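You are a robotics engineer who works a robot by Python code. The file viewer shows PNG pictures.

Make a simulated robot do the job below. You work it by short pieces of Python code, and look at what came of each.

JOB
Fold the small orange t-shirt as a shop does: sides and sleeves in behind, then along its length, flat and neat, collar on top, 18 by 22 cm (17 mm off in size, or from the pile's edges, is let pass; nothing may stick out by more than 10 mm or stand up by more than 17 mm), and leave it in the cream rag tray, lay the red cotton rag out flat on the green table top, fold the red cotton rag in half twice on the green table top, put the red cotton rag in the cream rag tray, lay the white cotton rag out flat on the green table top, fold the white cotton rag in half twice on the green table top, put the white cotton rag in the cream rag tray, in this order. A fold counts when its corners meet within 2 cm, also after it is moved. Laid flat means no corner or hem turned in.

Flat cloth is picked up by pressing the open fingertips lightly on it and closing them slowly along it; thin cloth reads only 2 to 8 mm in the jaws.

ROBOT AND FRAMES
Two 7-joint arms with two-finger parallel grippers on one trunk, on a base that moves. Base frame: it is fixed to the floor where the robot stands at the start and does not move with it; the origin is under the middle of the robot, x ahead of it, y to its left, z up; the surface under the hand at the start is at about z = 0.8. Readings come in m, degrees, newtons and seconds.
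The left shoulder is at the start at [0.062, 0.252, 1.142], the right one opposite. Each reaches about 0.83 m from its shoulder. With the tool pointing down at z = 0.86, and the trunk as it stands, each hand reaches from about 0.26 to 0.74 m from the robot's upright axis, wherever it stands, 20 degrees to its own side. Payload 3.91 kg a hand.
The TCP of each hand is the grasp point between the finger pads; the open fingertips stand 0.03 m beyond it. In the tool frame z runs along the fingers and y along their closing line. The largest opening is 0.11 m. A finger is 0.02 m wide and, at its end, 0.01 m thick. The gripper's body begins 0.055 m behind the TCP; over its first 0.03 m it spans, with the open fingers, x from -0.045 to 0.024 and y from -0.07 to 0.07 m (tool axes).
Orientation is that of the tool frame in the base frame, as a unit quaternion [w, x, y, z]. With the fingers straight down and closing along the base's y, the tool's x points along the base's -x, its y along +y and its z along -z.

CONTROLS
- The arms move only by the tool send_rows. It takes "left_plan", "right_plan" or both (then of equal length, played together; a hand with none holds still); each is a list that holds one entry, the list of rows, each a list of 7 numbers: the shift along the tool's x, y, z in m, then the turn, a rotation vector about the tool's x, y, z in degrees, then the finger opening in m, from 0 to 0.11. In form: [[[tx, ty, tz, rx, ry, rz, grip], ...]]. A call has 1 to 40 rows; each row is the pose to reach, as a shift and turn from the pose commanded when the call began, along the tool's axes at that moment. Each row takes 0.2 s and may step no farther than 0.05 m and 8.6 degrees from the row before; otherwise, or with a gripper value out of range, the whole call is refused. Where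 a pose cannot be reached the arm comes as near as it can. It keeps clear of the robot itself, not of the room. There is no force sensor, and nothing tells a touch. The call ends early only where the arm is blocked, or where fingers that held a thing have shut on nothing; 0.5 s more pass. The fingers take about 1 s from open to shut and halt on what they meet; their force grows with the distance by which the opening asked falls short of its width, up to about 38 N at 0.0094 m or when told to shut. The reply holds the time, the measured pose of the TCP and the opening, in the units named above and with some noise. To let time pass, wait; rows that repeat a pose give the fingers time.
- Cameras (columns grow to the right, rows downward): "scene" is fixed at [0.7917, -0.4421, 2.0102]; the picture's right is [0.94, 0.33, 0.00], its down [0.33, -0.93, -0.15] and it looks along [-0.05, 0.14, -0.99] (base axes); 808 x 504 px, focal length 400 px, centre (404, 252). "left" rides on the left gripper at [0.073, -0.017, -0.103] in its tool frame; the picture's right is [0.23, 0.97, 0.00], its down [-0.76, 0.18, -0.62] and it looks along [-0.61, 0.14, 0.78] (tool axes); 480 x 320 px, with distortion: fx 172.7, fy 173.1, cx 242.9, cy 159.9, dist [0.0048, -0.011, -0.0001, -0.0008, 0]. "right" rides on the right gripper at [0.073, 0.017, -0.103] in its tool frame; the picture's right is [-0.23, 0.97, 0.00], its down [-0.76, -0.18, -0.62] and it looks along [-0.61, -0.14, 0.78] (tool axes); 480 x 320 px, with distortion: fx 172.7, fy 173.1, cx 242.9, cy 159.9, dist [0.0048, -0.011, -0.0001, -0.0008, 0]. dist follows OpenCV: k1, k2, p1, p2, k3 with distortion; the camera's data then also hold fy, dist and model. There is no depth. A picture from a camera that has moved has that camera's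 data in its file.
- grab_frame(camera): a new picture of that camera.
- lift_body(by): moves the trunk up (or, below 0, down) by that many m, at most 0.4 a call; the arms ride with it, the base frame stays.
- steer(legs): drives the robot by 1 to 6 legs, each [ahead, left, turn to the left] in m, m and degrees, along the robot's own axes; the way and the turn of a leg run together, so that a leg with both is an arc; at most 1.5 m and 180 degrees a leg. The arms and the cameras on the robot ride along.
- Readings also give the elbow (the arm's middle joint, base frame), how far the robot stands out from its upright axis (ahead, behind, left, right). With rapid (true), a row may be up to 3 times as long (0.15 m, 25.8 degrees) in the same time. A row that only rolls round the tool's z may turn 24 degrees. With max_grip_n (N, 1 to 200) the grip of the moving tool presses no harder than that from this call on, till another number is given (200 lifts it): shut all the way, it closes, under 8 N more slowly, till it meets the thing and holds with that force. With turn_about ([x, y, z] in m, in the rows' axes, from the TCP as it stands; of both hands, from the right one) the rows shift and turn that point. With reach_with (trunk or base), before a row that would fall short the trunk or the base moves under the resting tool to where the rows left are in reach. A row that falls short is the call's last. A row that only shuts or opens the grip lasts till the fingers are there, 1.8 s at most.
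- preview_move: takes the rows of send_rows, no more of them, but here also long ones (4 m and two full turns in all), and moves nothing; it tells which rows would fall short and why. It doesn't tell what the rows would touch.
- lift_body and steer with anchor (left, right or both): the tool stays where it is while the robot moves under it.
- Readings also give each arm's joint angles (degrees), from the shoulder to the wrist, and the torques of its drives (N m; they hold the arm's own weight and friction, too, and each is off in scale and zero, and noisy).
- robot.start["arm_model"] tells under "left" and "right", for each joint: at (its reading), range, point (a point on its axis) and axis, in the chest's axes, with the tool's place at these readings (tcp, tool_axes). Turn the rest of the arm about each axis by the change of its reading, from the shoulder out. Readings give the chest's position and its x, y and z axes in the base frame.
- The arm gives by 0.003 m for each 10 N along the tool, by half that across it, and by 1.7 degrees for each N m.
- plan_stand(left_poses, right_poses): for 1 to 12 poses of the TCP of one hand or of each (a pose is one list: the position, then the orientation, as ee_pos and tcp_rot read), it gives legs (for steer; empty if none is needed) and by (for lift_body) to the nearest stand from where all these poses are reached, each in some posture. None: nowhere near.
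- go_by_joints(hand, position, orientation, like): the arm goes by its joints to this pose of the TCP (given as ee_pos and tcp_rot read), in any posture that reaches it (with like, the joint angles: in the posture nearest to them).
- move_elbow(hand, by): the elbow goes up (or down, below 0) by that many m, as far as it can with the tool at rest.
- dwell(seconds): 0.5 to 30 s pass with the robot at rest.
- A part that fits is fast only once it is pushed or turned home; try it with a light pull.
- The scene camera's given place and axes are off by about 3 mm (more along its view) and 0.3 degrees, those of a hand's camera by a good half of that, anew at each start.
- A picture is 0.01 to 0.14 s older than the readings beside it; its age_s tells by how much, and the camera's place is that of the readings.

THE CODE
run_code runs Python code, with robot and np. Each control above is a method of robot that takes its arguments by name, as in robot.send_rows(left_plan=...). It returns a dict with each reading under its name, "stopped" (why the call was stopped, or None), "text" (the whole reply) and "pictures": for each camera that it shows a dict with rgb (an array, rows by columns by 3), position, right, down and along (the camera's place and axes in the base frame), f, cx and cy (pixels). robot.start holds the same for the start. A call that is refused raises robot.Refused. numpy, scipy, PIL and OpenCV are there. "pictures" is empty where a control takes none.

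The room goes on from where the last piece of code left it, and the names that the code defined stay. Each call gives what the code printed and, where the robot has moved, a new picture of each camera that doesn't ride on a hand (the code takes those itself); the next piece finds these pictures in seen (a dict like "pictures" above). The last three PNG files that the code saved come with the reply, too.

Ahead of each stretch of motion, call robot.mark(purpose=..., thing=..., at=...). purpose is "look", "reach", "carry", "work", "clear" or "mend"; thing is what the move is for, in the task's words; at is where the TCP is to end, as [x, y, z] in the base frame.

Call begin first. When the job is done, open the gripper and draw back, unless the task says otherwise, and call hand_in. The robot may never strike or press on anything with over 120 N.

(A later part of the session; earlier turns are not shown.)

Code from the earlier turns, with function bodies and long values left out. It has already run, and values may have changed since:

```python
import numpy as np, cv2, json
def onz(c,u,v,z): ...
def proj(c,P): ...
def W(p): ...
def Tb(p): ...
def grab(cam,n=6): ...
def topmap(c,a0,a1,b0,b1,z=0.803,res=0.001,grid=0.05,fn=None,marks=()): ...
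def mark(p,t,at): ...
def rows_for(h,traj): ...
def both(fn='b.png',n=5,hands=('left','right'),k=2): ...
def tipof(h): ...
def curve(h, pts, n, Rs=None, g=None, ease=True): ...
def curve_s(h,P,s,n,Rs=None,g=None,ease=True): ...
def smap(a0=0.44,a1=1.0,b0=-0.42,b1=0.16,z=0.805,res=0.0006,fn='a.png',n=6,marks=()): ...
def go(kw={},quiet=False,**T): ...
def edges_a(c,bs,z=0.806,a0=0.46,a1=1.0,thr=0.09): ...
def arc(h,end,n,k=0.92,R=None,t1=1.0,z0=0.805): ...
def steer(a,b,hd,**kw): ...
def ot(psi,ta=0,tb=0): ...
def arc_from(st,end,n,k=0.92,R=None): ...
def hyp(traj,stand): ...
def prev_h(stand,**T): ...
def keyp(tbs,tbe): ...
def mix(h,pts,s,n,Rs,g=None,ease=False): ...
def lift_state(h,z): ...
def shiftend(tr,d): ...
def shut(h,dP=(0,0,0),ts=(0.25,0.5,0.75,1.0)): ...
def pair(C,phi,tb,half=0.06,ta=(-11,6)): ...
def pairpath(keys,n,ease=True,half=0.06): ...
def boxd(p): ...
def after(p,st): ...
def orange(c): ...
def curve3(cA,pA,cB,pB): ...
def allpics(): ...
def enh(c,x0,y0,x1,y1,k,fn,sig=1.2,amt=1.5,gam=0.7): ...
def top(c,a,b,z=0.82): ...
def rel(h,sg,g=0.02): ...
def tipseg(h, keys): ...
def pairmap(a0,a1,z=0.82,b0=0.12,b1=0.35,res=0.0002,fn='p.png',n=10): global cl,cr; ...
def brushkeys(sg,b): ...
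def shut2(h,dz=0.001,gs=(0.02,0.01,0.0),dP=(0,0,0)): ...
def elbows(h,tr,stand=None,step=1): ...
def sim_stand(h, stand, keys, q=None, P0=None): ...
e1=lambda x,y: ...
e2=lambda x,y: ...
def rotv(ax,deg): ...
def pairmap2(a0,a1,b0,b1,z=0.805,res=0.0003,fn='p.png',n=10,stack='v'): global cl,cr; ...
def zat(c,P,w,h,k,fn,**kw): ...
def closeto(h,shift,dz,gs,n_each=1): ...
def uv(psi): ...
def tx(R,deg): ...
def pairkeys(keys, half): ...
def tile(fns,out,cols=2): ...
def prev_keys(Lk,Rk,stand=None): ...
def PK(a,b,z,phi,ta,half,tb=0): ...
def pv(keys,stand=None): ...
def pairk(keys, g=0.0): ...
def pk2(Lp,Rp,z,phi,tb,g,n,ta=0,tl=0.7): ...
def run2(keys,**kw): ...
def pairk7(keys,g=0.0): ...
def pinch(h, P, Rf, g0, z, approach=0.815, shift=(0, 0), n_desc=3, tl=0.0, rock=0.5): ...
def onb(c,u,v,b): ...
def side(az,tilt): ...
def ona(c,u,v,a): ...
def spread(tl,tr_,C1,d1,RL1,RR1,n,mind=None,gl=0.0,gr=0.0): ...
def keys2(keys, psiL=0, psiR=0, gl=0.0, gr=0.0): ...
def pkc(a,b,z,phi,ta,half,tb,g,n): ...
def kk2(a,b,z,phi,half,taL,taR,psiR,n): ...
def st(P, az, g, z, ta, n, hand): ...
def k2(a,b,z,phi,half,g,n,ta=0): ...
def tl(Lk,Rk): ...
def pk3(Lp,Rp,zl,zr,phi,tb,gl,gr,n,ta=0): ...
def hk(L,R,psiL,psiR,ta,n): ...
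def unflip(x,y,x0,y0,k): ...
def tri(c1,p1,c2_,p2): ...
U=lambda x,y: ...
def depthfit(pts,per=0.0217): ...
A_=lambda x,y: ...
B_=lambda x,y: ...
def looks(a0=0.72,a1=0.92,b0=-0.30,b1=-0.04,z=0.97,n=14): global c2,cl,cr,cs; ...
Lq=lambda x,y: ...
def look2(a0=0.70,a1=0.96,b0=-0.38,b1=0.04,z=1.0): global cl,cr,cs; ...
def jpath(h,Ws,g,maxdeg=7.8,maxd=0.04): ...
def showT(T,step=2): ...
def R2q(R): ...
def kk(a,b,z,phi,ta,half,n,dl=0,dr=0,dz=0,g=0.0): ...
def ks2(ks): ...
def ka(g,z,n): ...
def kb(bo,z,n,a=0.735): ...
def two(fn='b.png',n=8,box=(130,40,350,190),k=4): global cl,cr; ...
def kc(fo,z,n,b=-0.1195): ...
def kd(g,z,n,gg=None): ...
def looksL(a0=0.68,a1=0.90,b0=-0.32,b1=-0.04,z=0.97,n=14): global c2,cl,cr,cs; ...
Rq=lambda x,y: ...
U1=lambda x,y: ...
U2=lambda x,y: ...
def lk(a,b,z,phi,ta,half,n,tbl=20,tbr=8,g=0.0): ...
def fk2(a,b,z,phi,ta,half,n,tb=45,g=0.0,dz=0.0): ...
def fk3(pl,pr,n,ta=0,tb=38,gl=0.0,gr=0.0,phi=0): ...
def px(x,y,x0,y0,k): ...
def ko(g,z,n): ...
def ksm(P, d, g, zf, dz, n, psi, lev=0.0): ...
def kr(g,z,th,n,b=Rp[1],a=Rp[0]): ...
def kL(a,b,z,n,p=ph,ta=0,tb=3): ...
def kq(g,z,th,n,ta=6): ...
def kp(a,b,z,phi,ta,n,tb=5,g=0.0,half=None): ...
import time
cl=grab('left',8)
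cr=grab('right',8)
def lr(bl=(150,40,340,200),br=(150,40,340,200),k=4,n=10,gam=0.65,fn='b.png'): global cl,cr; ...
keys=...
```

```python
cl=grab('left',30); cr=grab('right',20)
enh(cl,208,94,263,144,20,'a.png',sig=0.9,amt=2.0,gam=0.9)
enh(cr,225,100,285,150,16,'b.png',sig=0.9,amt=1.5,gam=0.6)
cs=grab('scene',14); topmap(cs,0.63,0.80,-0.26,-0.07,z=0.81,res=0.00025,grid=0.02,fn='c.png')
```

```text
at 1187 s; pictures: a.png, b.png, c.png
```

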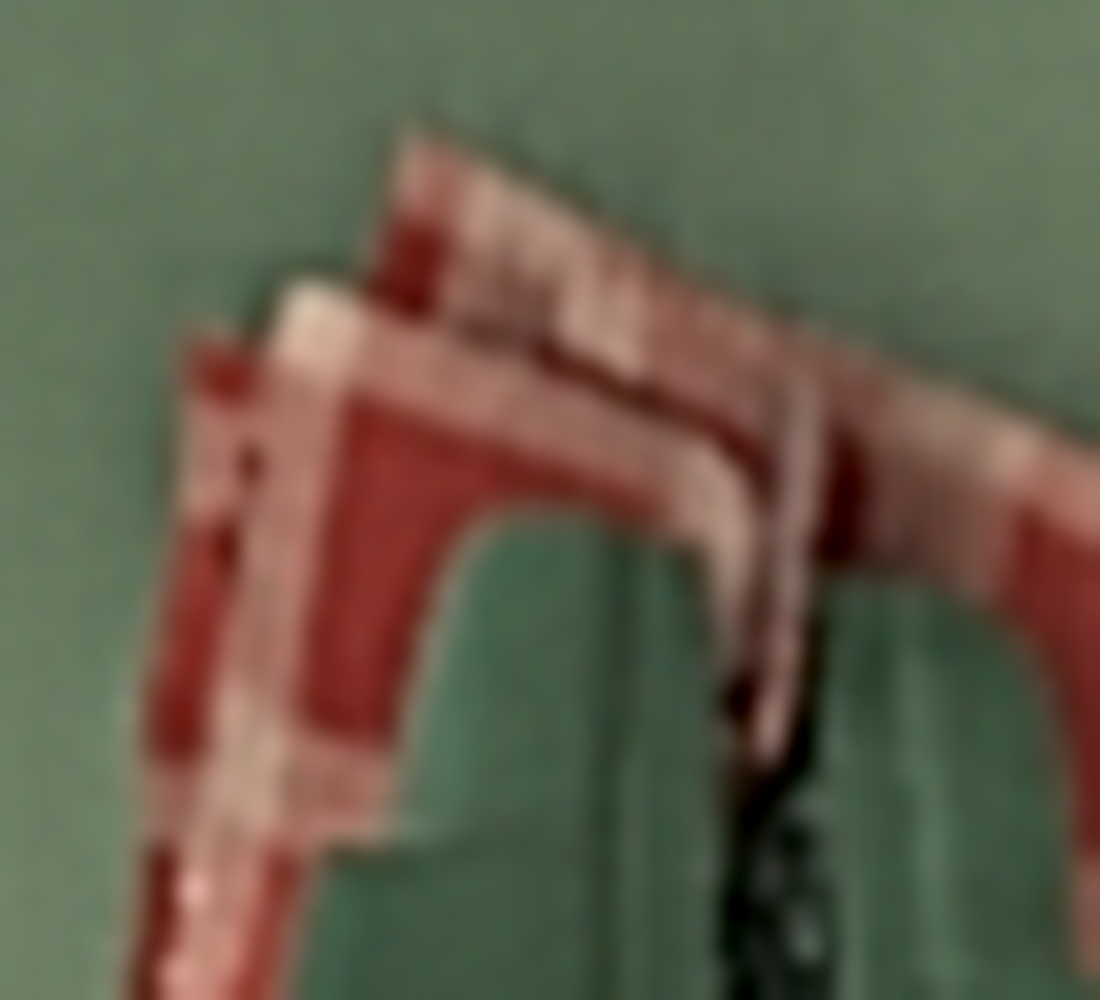

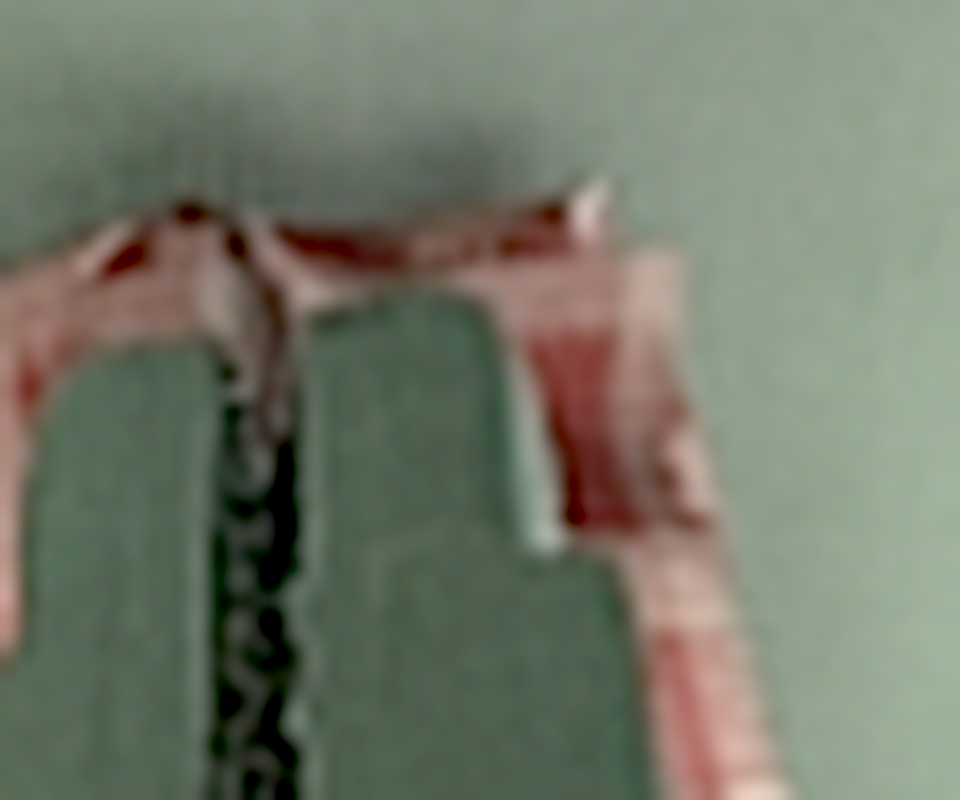

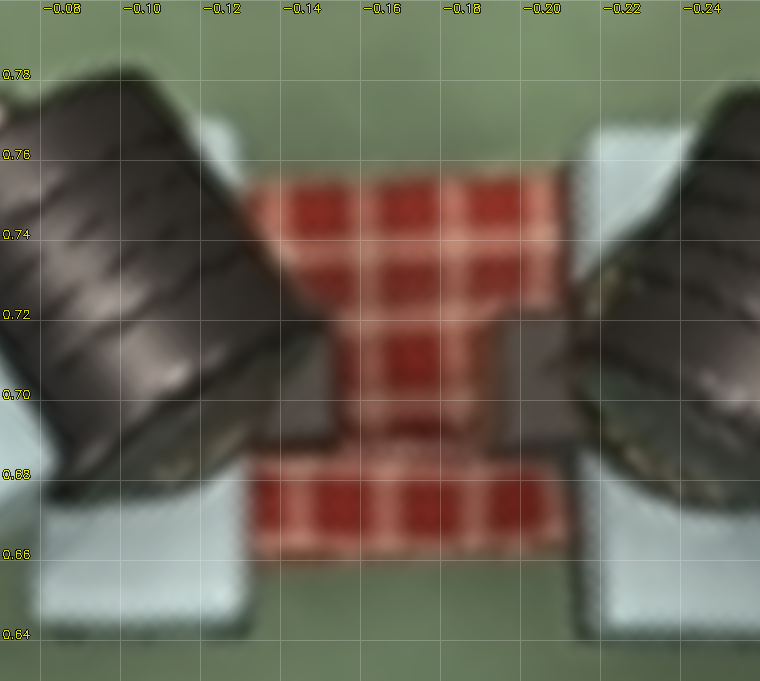

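```python
mark('mend','red cotton rag: turned-under corner',(0.65,-0.173,0.88))
keys=[kp(0.690,-0.173,0.838,0,-18,3),kp(0.678,-0.172,0.856,0,-20,3),kp(0.648,-0.171,0.856,0,-24,4)]
L,R=ks2(keys)
t=robot.preview_move(left_plan=[rows_for('left',L)],right_plan=[rows_for('right',R)])['text']; print(t[:300])
if 'every row' in t:
    run2(keys); time.sleep(0.8)
    lr((195,75,285,165),(215,75,305,185),k=8,n=12,gam=0.6)
```

```text
every row is in reach
left t 1189.3 tip [ 0.6486 -0.1193  0.8566] err mm [ 0.6 -0.9  0.5] deg [-0.3  0.   0.3] open 0.0029 q [111  19 -99  83 111 -86 -27] tq [20.02, 1.19, 7.34, 0.23]
right t 1189.3 tip [ 0.6476 -0.2244  0.8562] err mm [-0.5 -0.6  0.2] deg [ 0.1 -0.1  0.1] open 0.0024 q [102  20 -86  84 101 -94 -24] tq [14.97, 0.3, 7.16, 0.29]
cams [ 0.6853 -0.0349  0.978 ] [ 0.6844 -0.3081  0.9783]
at 1189 s; pictures: scene, b.png
```

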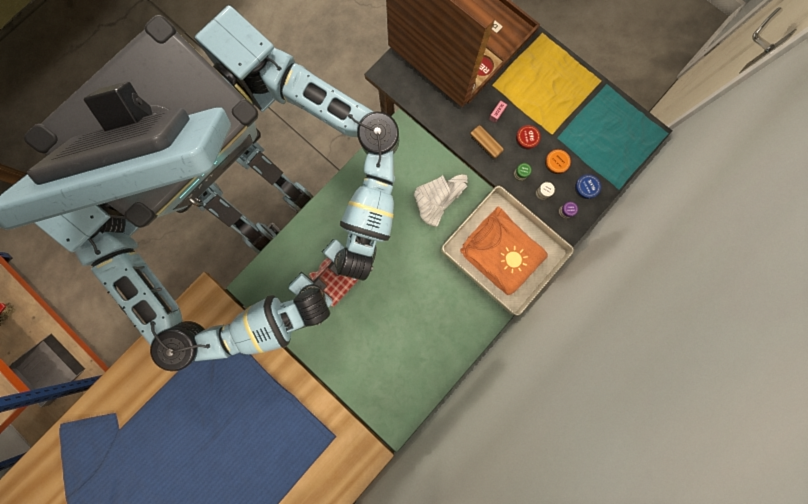

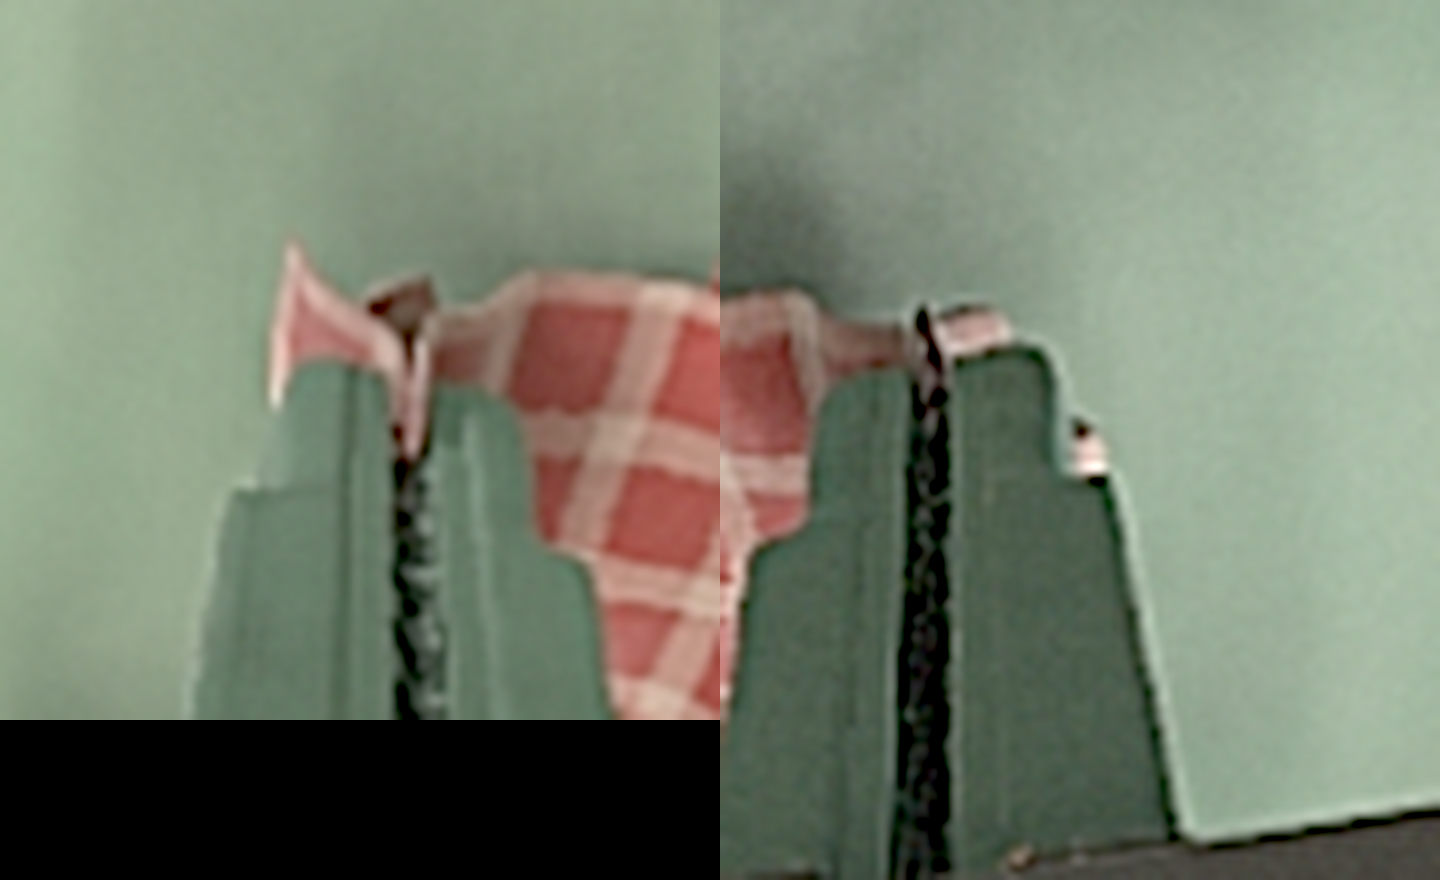

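```python
cl=grab('left',30)
enh(cl,222,96,266,136,22,'a.png',sig=0.9,amt=1.5,gam=0.5)
tp=tipof('left'); print(tp)
for nm,p in dict(apex=(432,278),c2=(372,305),A=(292,240)).items():
    u=px(*p,195,75,8); print(nm,[(Tb(onz(cl,*u,z)).round(4).tolist(),round(float(np.linalg.norm(Tb(onz(cl,*u,z))-tp)),3)) for z in(0.815,0.825,0.835,0.845)])
pairmap2(0.60,0.79,-0.25,-0.08,z=0.806,res=0.0003,stack='h')
```

```text
[ 0.648  -0.1182  0.856 ]
apex [([0.6348, -0.1199, 0.815], 0.043), ([0.6379, -0.1147, 0.825], 0.033), ([0.641, -0.1095, 0.835], 0.024), ([0.6441, -0.1043, 0.845], 0.018)]
c2 [([0.6276, -0.1273, 0.815], 0.047), ([0.6311, -0.1216, 0.825], 0.035), ([0.6347, -0.1159, 0.835], 0.025), ([0.6382, -0.1103, 0.845], 0.017)]
A [([0.6141, -0.1234, 0.815], 0.053), ([0.6185, -0.118, 0.825], 0.043), ([0.6228, -0.1126, 0.835], 0.033), ([0.6272, -0.1071, 0.845], 0.026)]
cams [ 0.6853 -0.0349  0.978 ] [ 0.6844 -0.3081  0.9783]
at 1189 s; pictures: a.png, p.png
```

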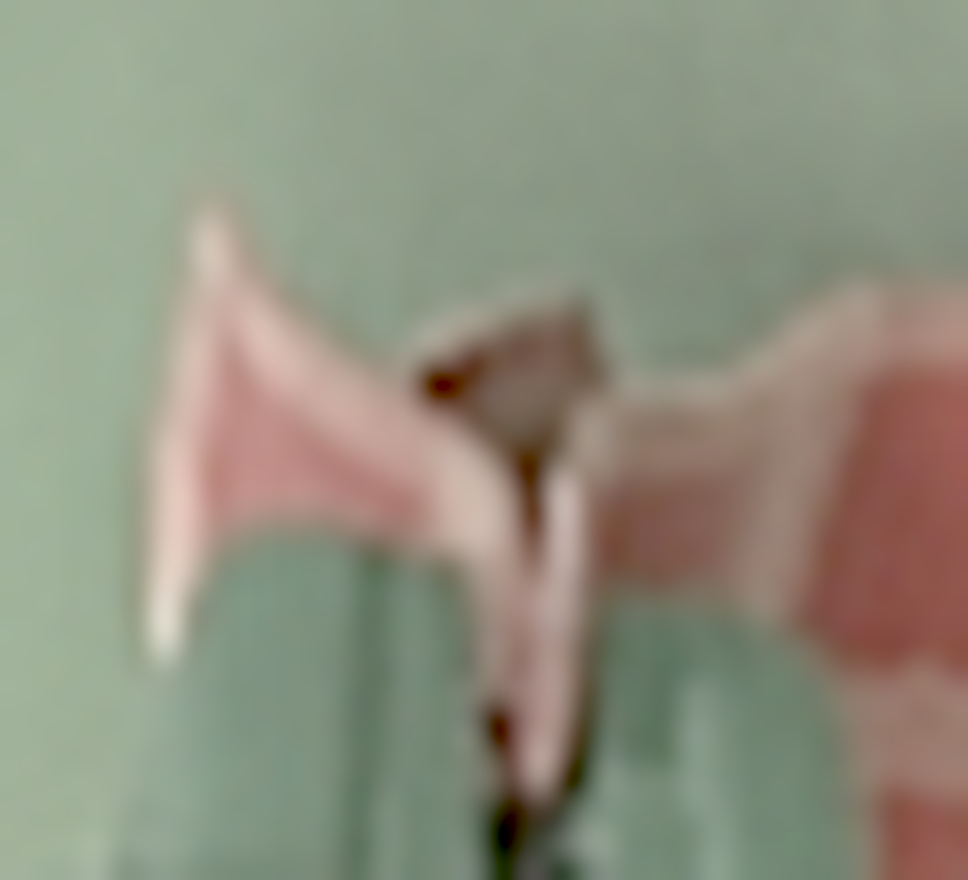

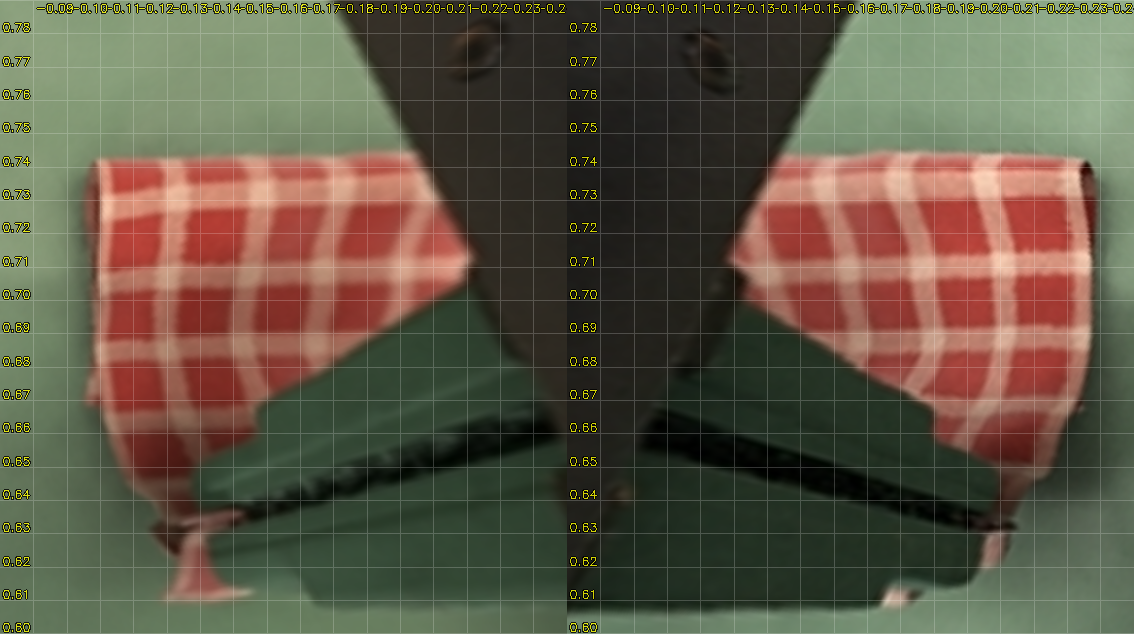

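```python
keys=[kp(0.640,-0.171,0.846,0,-34,3),kp(0.644,-0.171,0.839,0,-36,2),kp(0.657,-0.172,0.835,0,-36,3),kp(0.668,-0.172,0.831,0,-34,3),kp(0.678,-0.173,0.825,0,-28,3)]
L,R=ks2(keys)
t=robot.preview_move(left_plan=[rows_for('left',L)],right_plan=[rows_for('right',R)])['text']; print(t[:300])
if 'every row' in t:
    run2(keys); time.sleep(0.5)
    lr((195,75,285,165),(215,75,305,185),k=8,n=14,gam=0.6)
    pairmap2(0.60,0.79,-0.25,-0.08,z=0.806,res=0.0003,stack='h')
```

```text
every row is in reach
left t 1192.6 tip [ 0.6784 -0.121   0.8245] err mm [ 0.5 -0.7 -0.5] deg [-0.3  0.2  0.1] open 0.0026 q [107  12 -99  66 113 -89 -37] tq [21.41, 1.43, 6.25, 0.38]
right t 1192.6 tip [ 0.6778 -0.2263  0.8255] err mm [-0.1 -0.6  0.4] deg [0.2 0.1 0. ] open 0.0024 q [100  15 -87  68 102 -96 -35] tq [16.01, 1.42, 6.43, 0.33]
cams [ 0.724  -0.0368  0.943 ] [ 0.7233 -0.3102  0.9443]
cams [ 0.724  -0.0368  0.943 ] [ 0.7233 -0.3102  0.9443]
at 1193 s; pictures: scene, b.png, p.png
```

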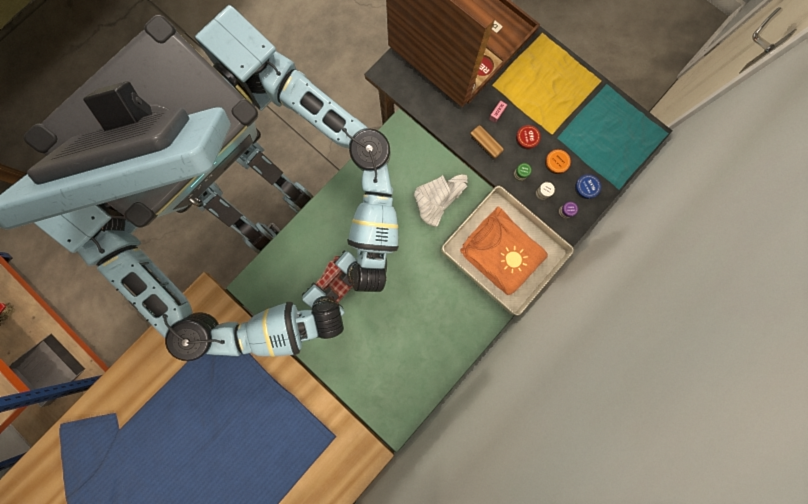

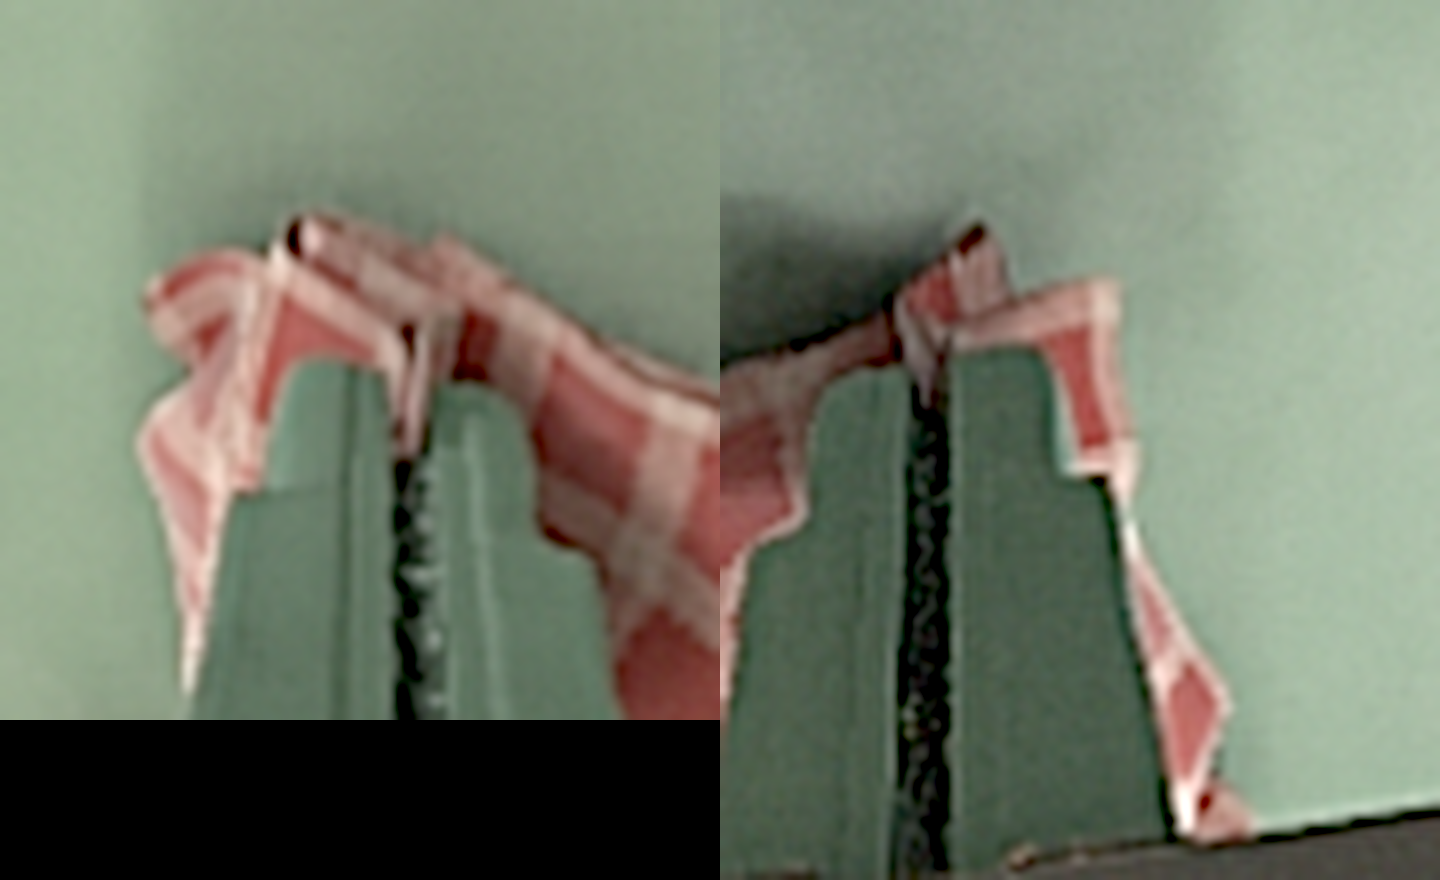

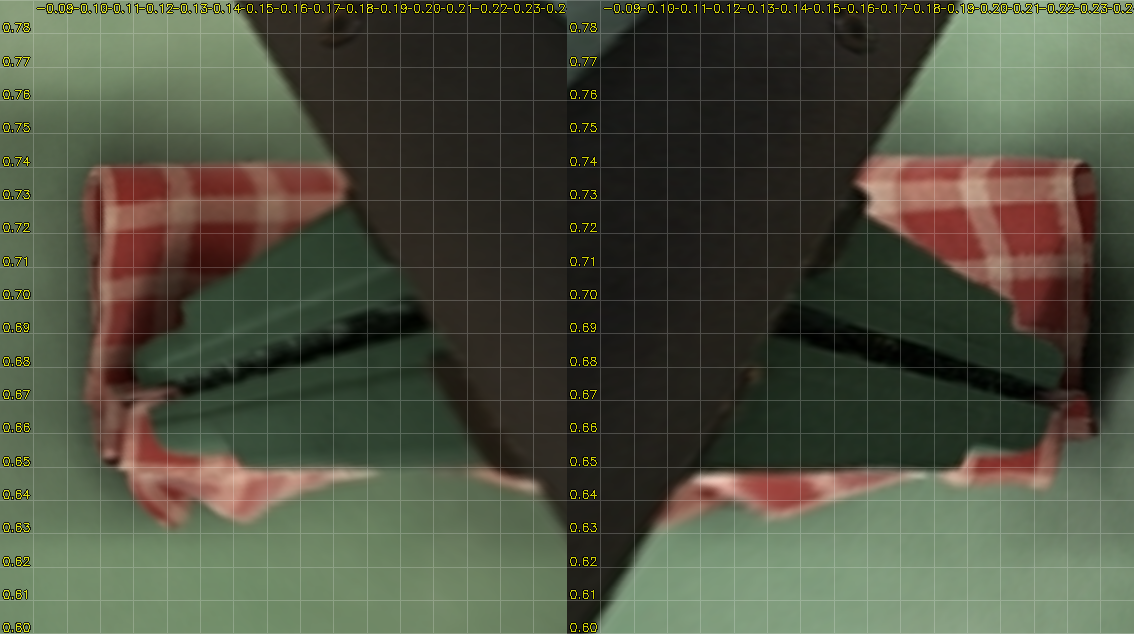

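```python
cl=grab('left',30); cr=grab('right',20)
enh(cl,205,94,265,164,15,'a.png',sig=0.9,amt=1.5,gam=0.9)
print(tri(cl,px(147,295,195,75,8),cr,px(1252-720,830,215,75,8)), tri(cl,px(138,440,195,75,8),cr,px(1230-720,705,215,75,8)))
cs=grab('scene',14); topmap(cs,0.61,0.78,-0.26,-0.07,z=0.81,res=0.00025,grid=0.02,fn='c.png')
```

```text
(array([ 0.6399, -0.1231,  0.8169]), np.float64(0.0006)) (array([ 0.6377, -0.148 ,  0.8116]), np.float64(0.0008))
at 1193 s; pictures: a.png, c.png
```

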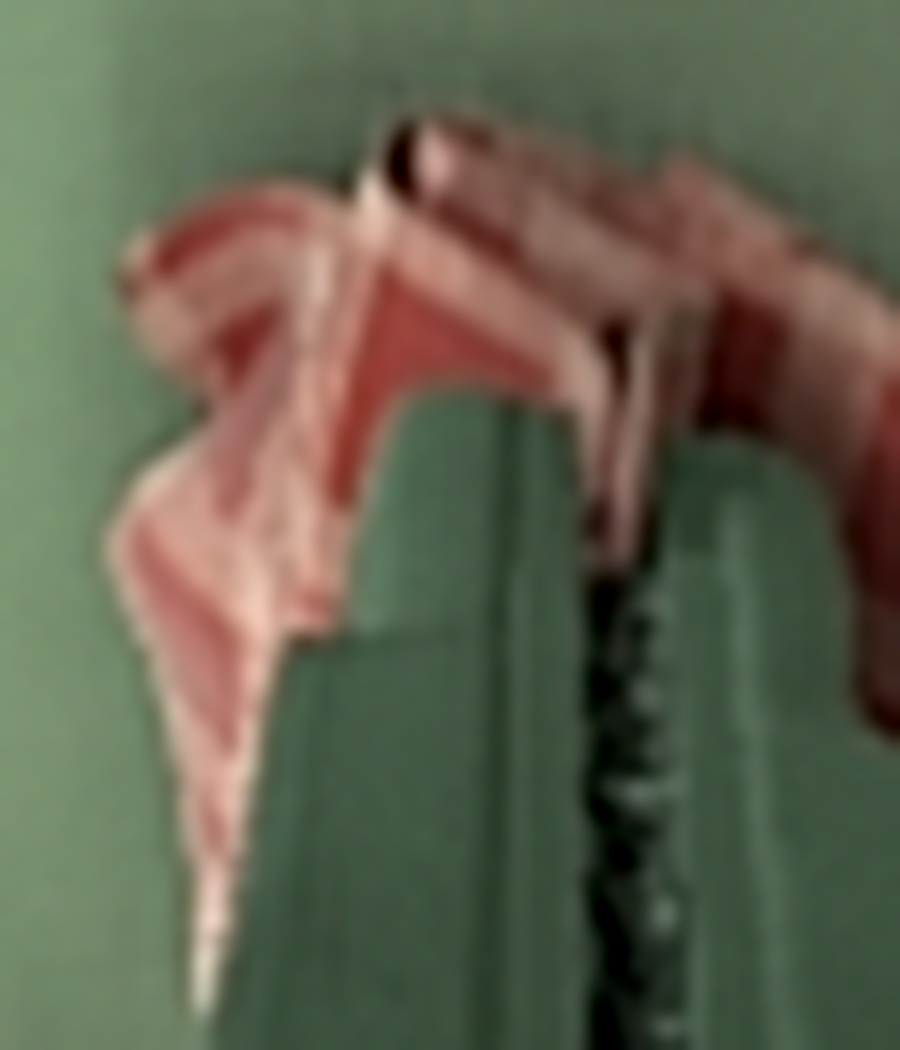

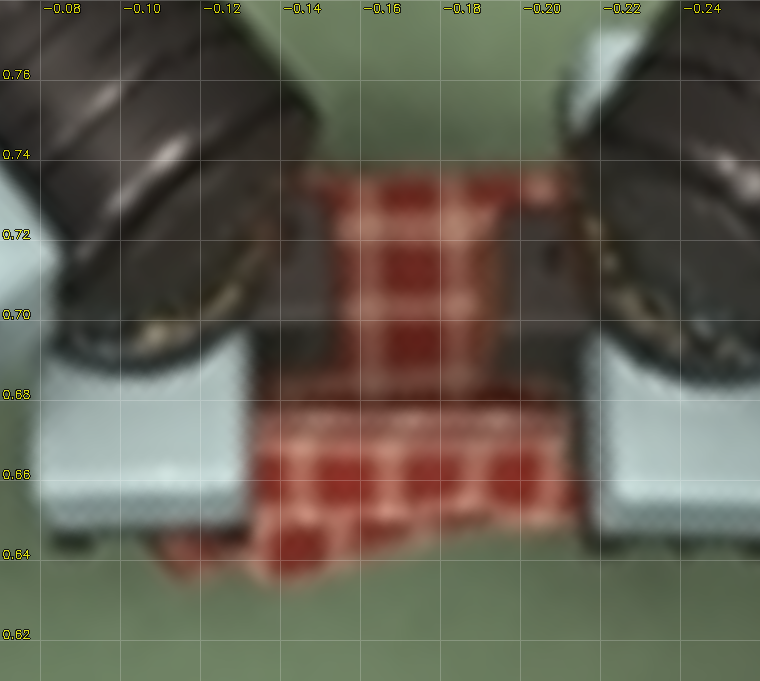

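```python
mark('work','red cotton rag: second fold',(0.708,-0.173,0.84))
keys=[kp(0.692,-0.173,0.825,0,-16,3),kp(0.703,-0.173,0.822,0,-4,3),kp(0.708,-0.173,0.817,0,4,3)]
run2(keys); time.sleep(0.5)
lr((185,75,315,175),(185,75,315,175),k=6,n=14,gam=0.6)
pairmap2(0.62,0.80,-0.25,-0.08,z=0.806,res=0.0003,stack='h')
```

```text
left t 1194.7 tip [ 0.7074 -0.1214  0.8179] err mm [-0.6 -1.   0.9] deg [-0.3  0.1  0.3] open 0.0026 q [ 114   21 -106   93   85  -68  -16] tq [19.96, 2.25, 6.96, -0.11]
right t 1194.7 tip [ 0.7079 -0.2262  0.8177] err mm [-0.  -0.5  0.7] deg [0.1 0.1 0.2] open 0.0024 q [103  24 -92  95  76 -78 -18] tq [14.36, 1.39, 7.25, 0.11]
cams [ 0.6828 -0.0371  0.9425] [ 0.6835 -0.3104  0.942 ]
cams [ 0.6828 -0.0371  0.9425] [ 0.6835 -0.3104  0.942 ]
at 1195 s; pictures: scene, b.png, p.png
```

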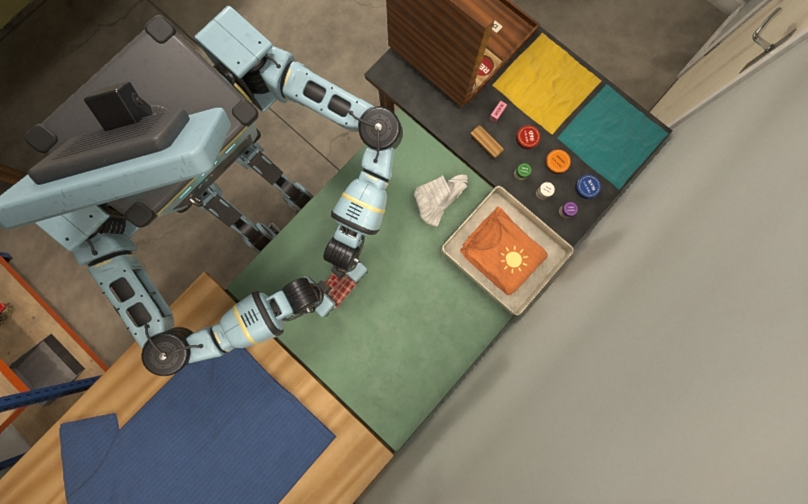

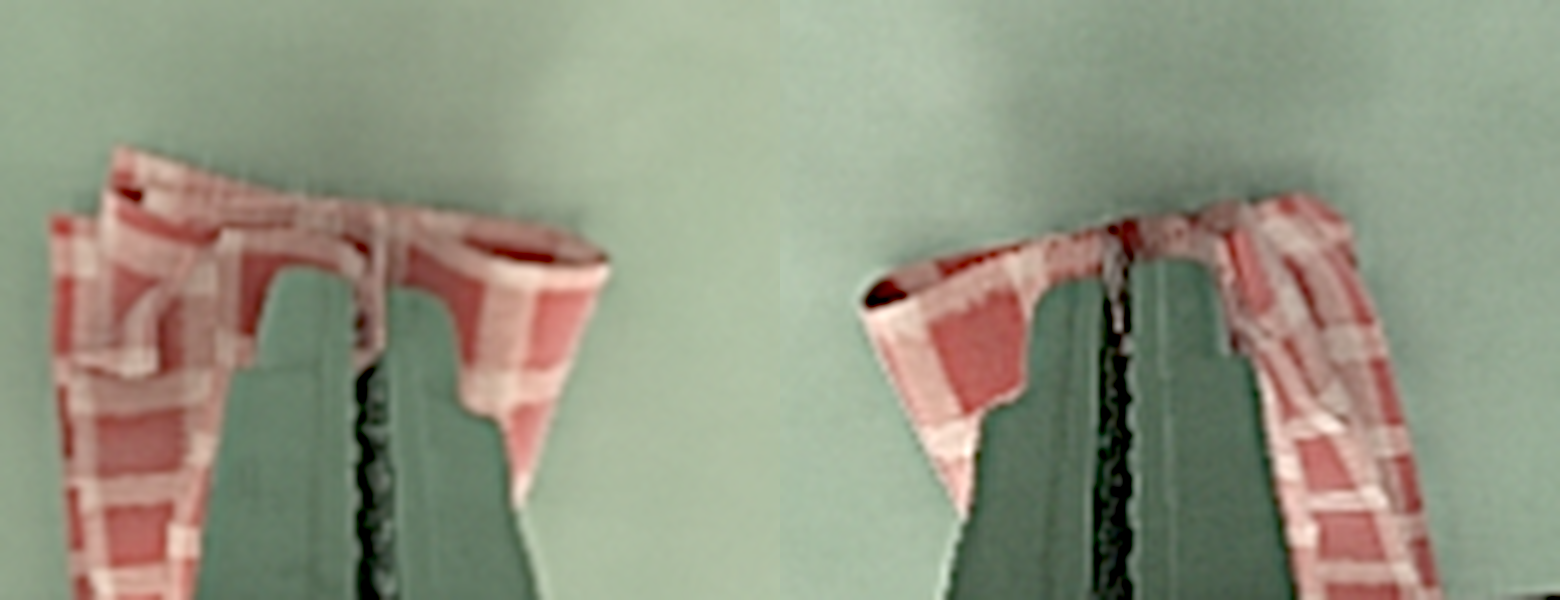

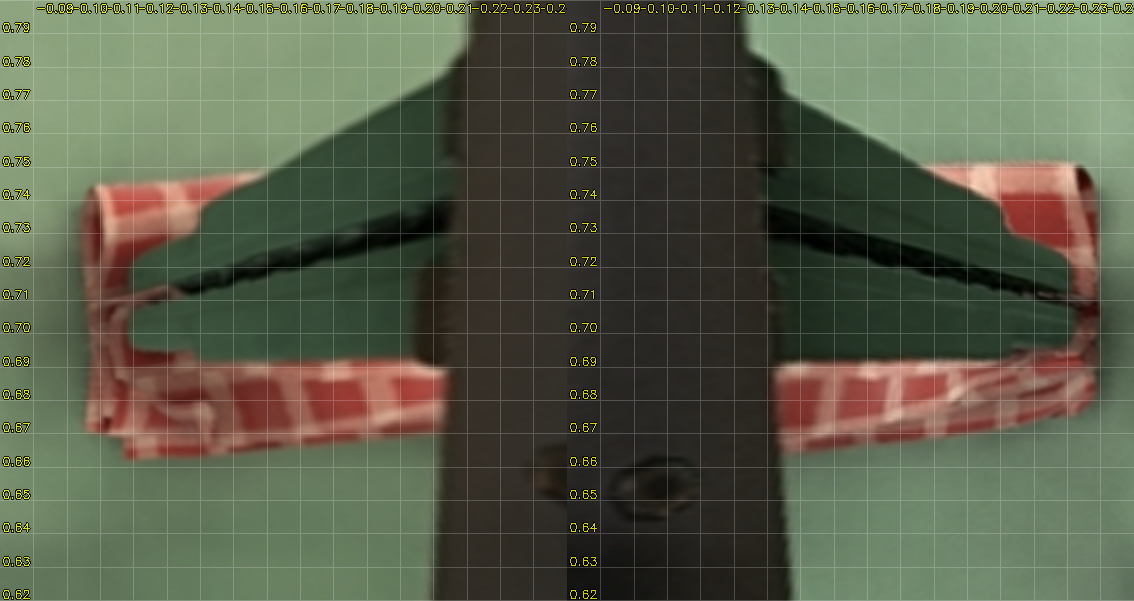

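```python
mark('mend','red cotton rag: pleat',(0.775,-0.173,0.91))
keys=[kp(0.708,-0.173,0.85,0,4,3),kp(0.716,-0.173,0.885,0,4,3),kp(0.745,-0.173,0.902,0,6,4),kp(0.778,-0.173,0.893,0,6,4),kp(0.795,-0.173,0.876,0,4,3)]
L,R=ks2(keys)
t=robot.preview_move(left_plan=[rows_for('left',L)],right_plan=[rows_for('right',R)])['text']; print(t[:300])
if 'every row' in t:
    run2(keys); time.sleep(0.6)
    lr((120,50,310,200),(190,50,380,200),k=4,n=12,gam=0.6)
    pairmap2(0.64,0.84,-0.25,-0.08,z=0.804,res=0.0003,stack='h')
```

```text
every row is in reach
left t 1198.5 tip [ 0.7952 -0.1211  0.8763] err mm [ 0.3 -0.9  0.3] deg [-0.1  0.2  0. ] open 0.0026 q [ 116   14 -100   71   94  -74  -34] tq [22.12, 2.01, 6.49, -0.68]
right t 1198.5 tip [ 0.7947 -0.2262  0.8758] err mm [-0.3 -0.4 -0.2] deg [-0.1  0.   0.1] open 0.0024 q [109  16 -88  74  83 -82 -33] tq [16.7, 1.65, 7.07, -0.2]
cams [ 0.7707 -0.0373  1.0013] [ 0.7695 -0.3099  1.0004]
cams [ 0.7707 -0.0373  1.0013] [ 0.7695 -0.3099  1.0004]
at 1199 s; pictures: scene, b.png, p.png
```

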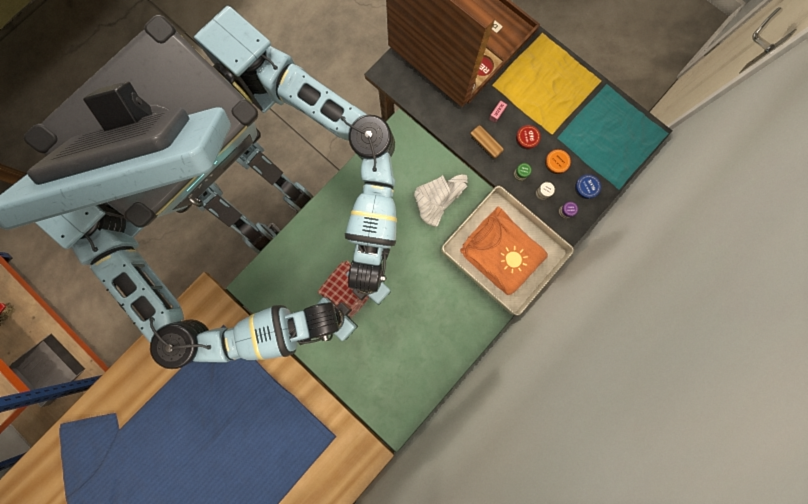

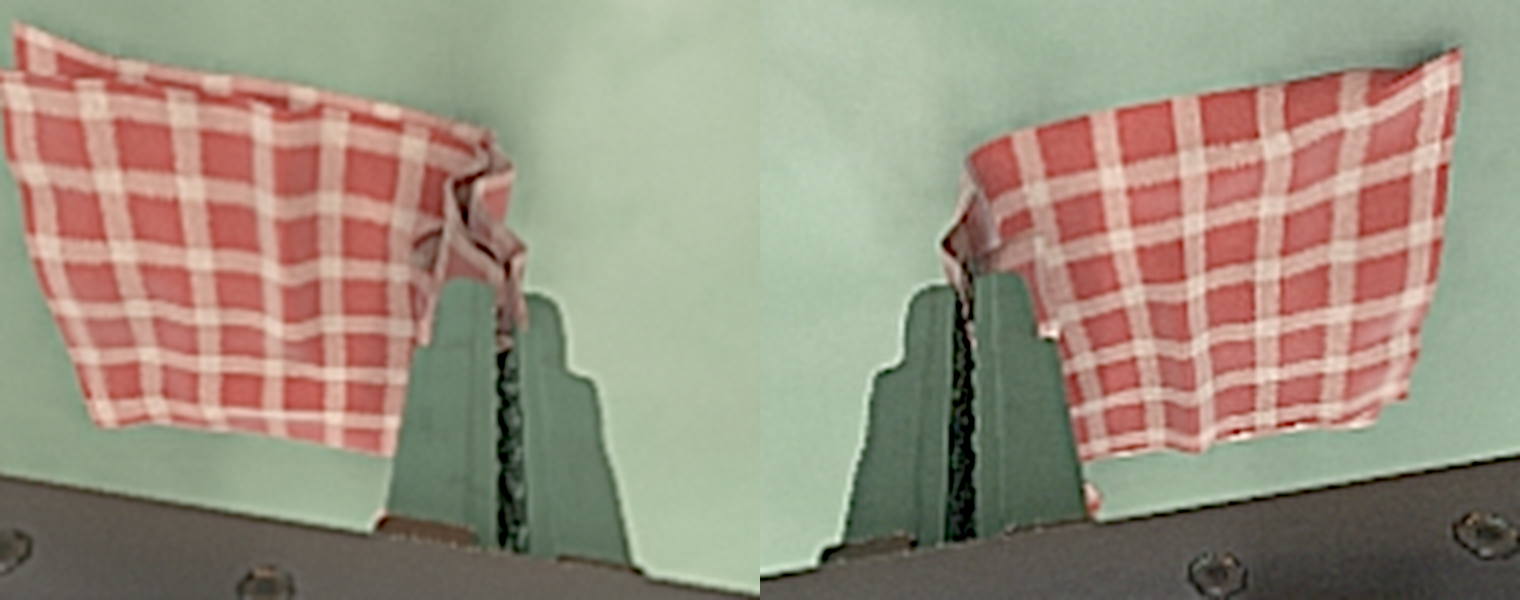

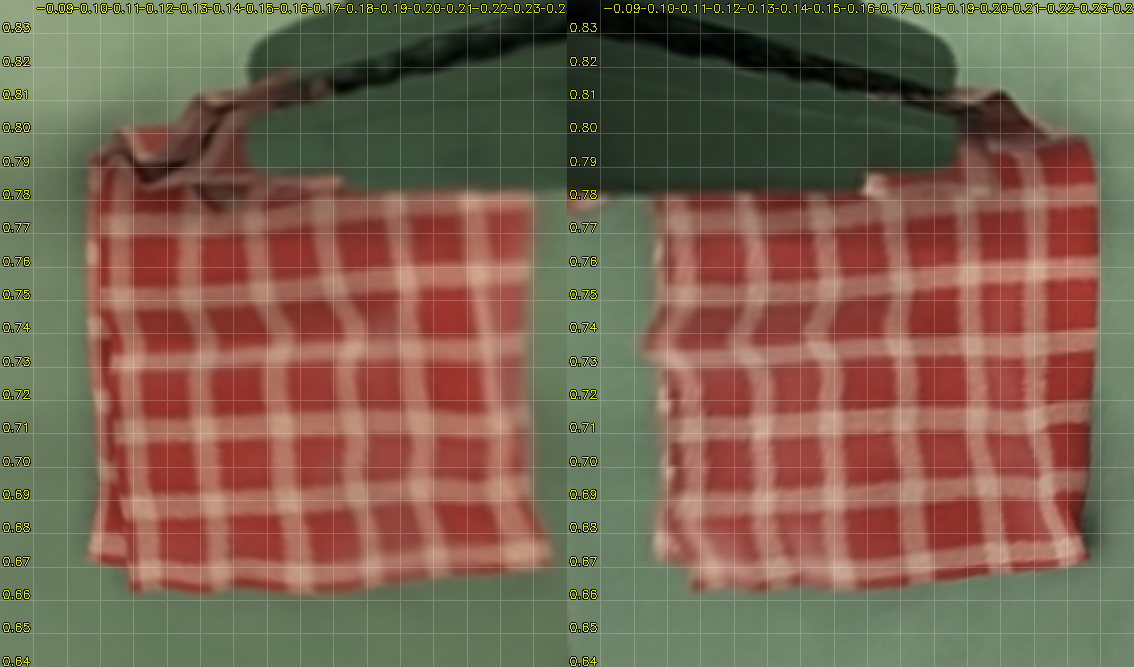

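```python
lr((205,80,265,140),(225,85,295,190),k=10,n=20,gam=0.6)
print(tri(cl,(222.5,111),cr,(274.5,176.5)),tipof('left'))
```

```text
cams [ 0.7707 -0.0373  1.0013] [ 0.7695 -0.3099  1.0004]
(array([ 0.7754, -0.1238,  0.8441]), np.float64(0.0003)) [ 0.795  -0.1202  0.876 ]
at 1199 s; pictures: b.png
```

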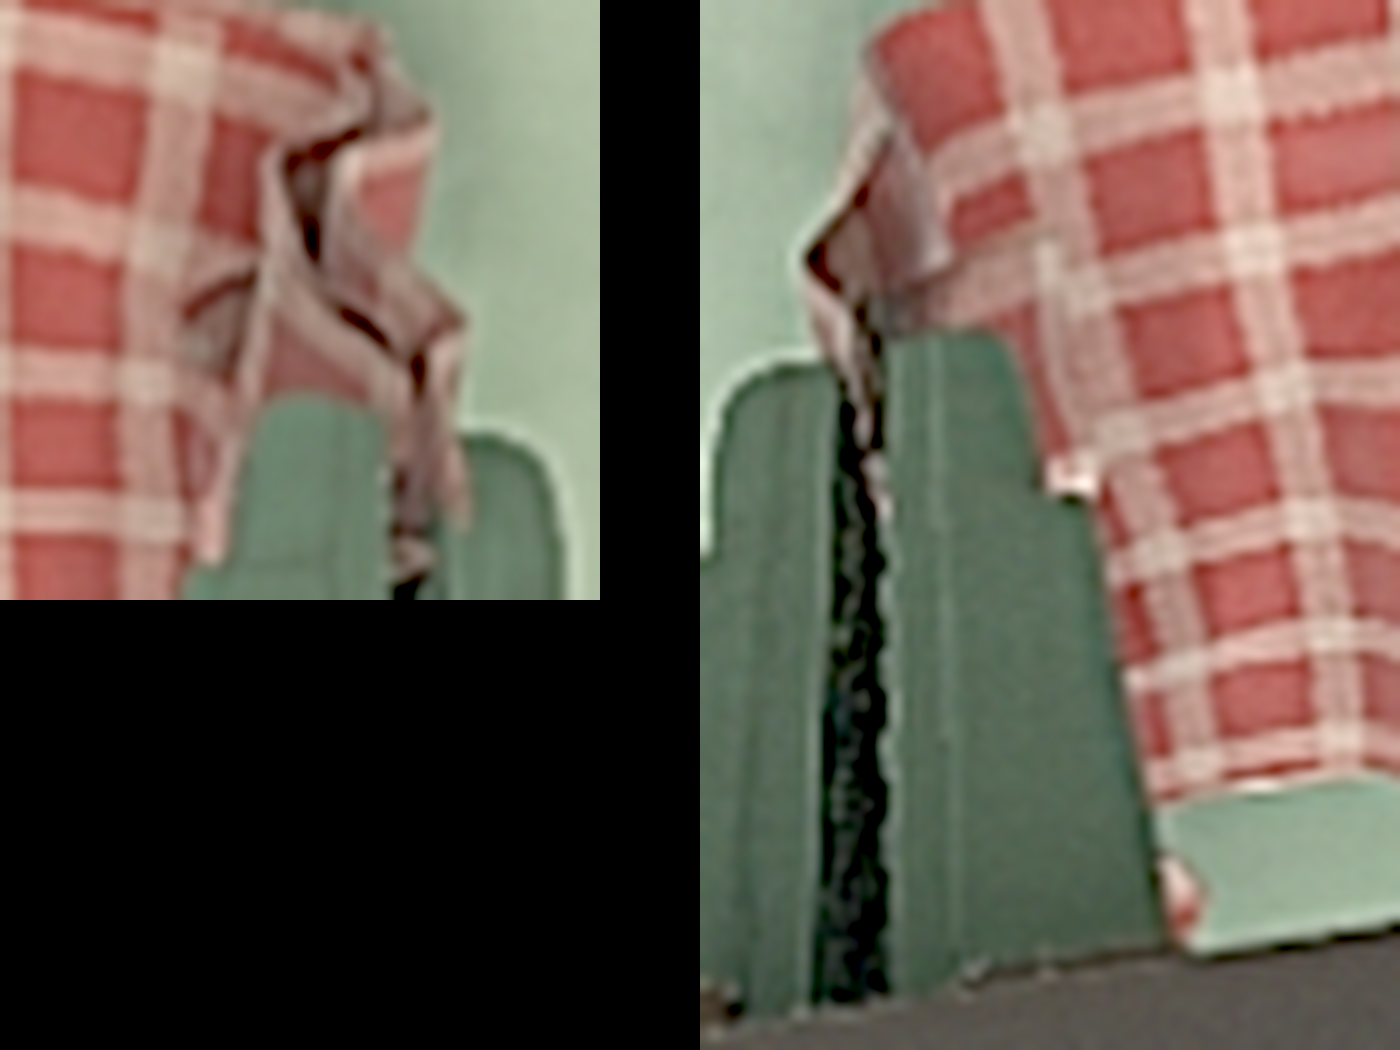

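```python
mark('work','red cotton rag: second fold',(0.728,-0.173,0.84))
keys=[kp(0.772,-0.173,0.868,0,0,2),kp(0.748,-0.173,0.857,0,-4,3),kp(0.740,-0.173,0.847,0,-4,2),kp(0.745,-0.173,0.837,0,-2,2),kp(0.753,-0.173,0.826,0,0,2),kp(0.757,-0.173,0.816,0,0,2)]
run2(keys); time.sleep(0.5)
lr((165,75,315,175),(185,75,335,175),k=5,n=14,gam=0.6)
pairmap2(0.64,0.82,-0.25,-0.08,z=0.806,res=0.0003,stack='h')
```

```text
left t 1201.6 tip [ 0.7564 -0.1212  0.8163] err mm [-0.5 -1.   0.3] deg [-0.1  0.3  0.1] open 0.0026 q [ 111   15 -103   76   92  -71  -30] tq [20.65, 1.82, 6.29, -0.66]
right t 1201.6 tip [ 0.757  -0.2262  0.817 ] err mm [ 0.  -0.5  1. ] deg [ 0.2 -0.   0. ] open 0.0024 q [103  18 -90  77  82 -79 -30] tq [15.73, 1.18, 6.9, 0.06]
cams [ 0.7411 -0.0374  0.9425] [ 0.741  -0.3104  0.9425]
cams [ 0.7411 -0.0374  0.9425] [ 0.741  -0.3104  0.9425]
at 1202 s; pictures: scene, b.png, p.png
```

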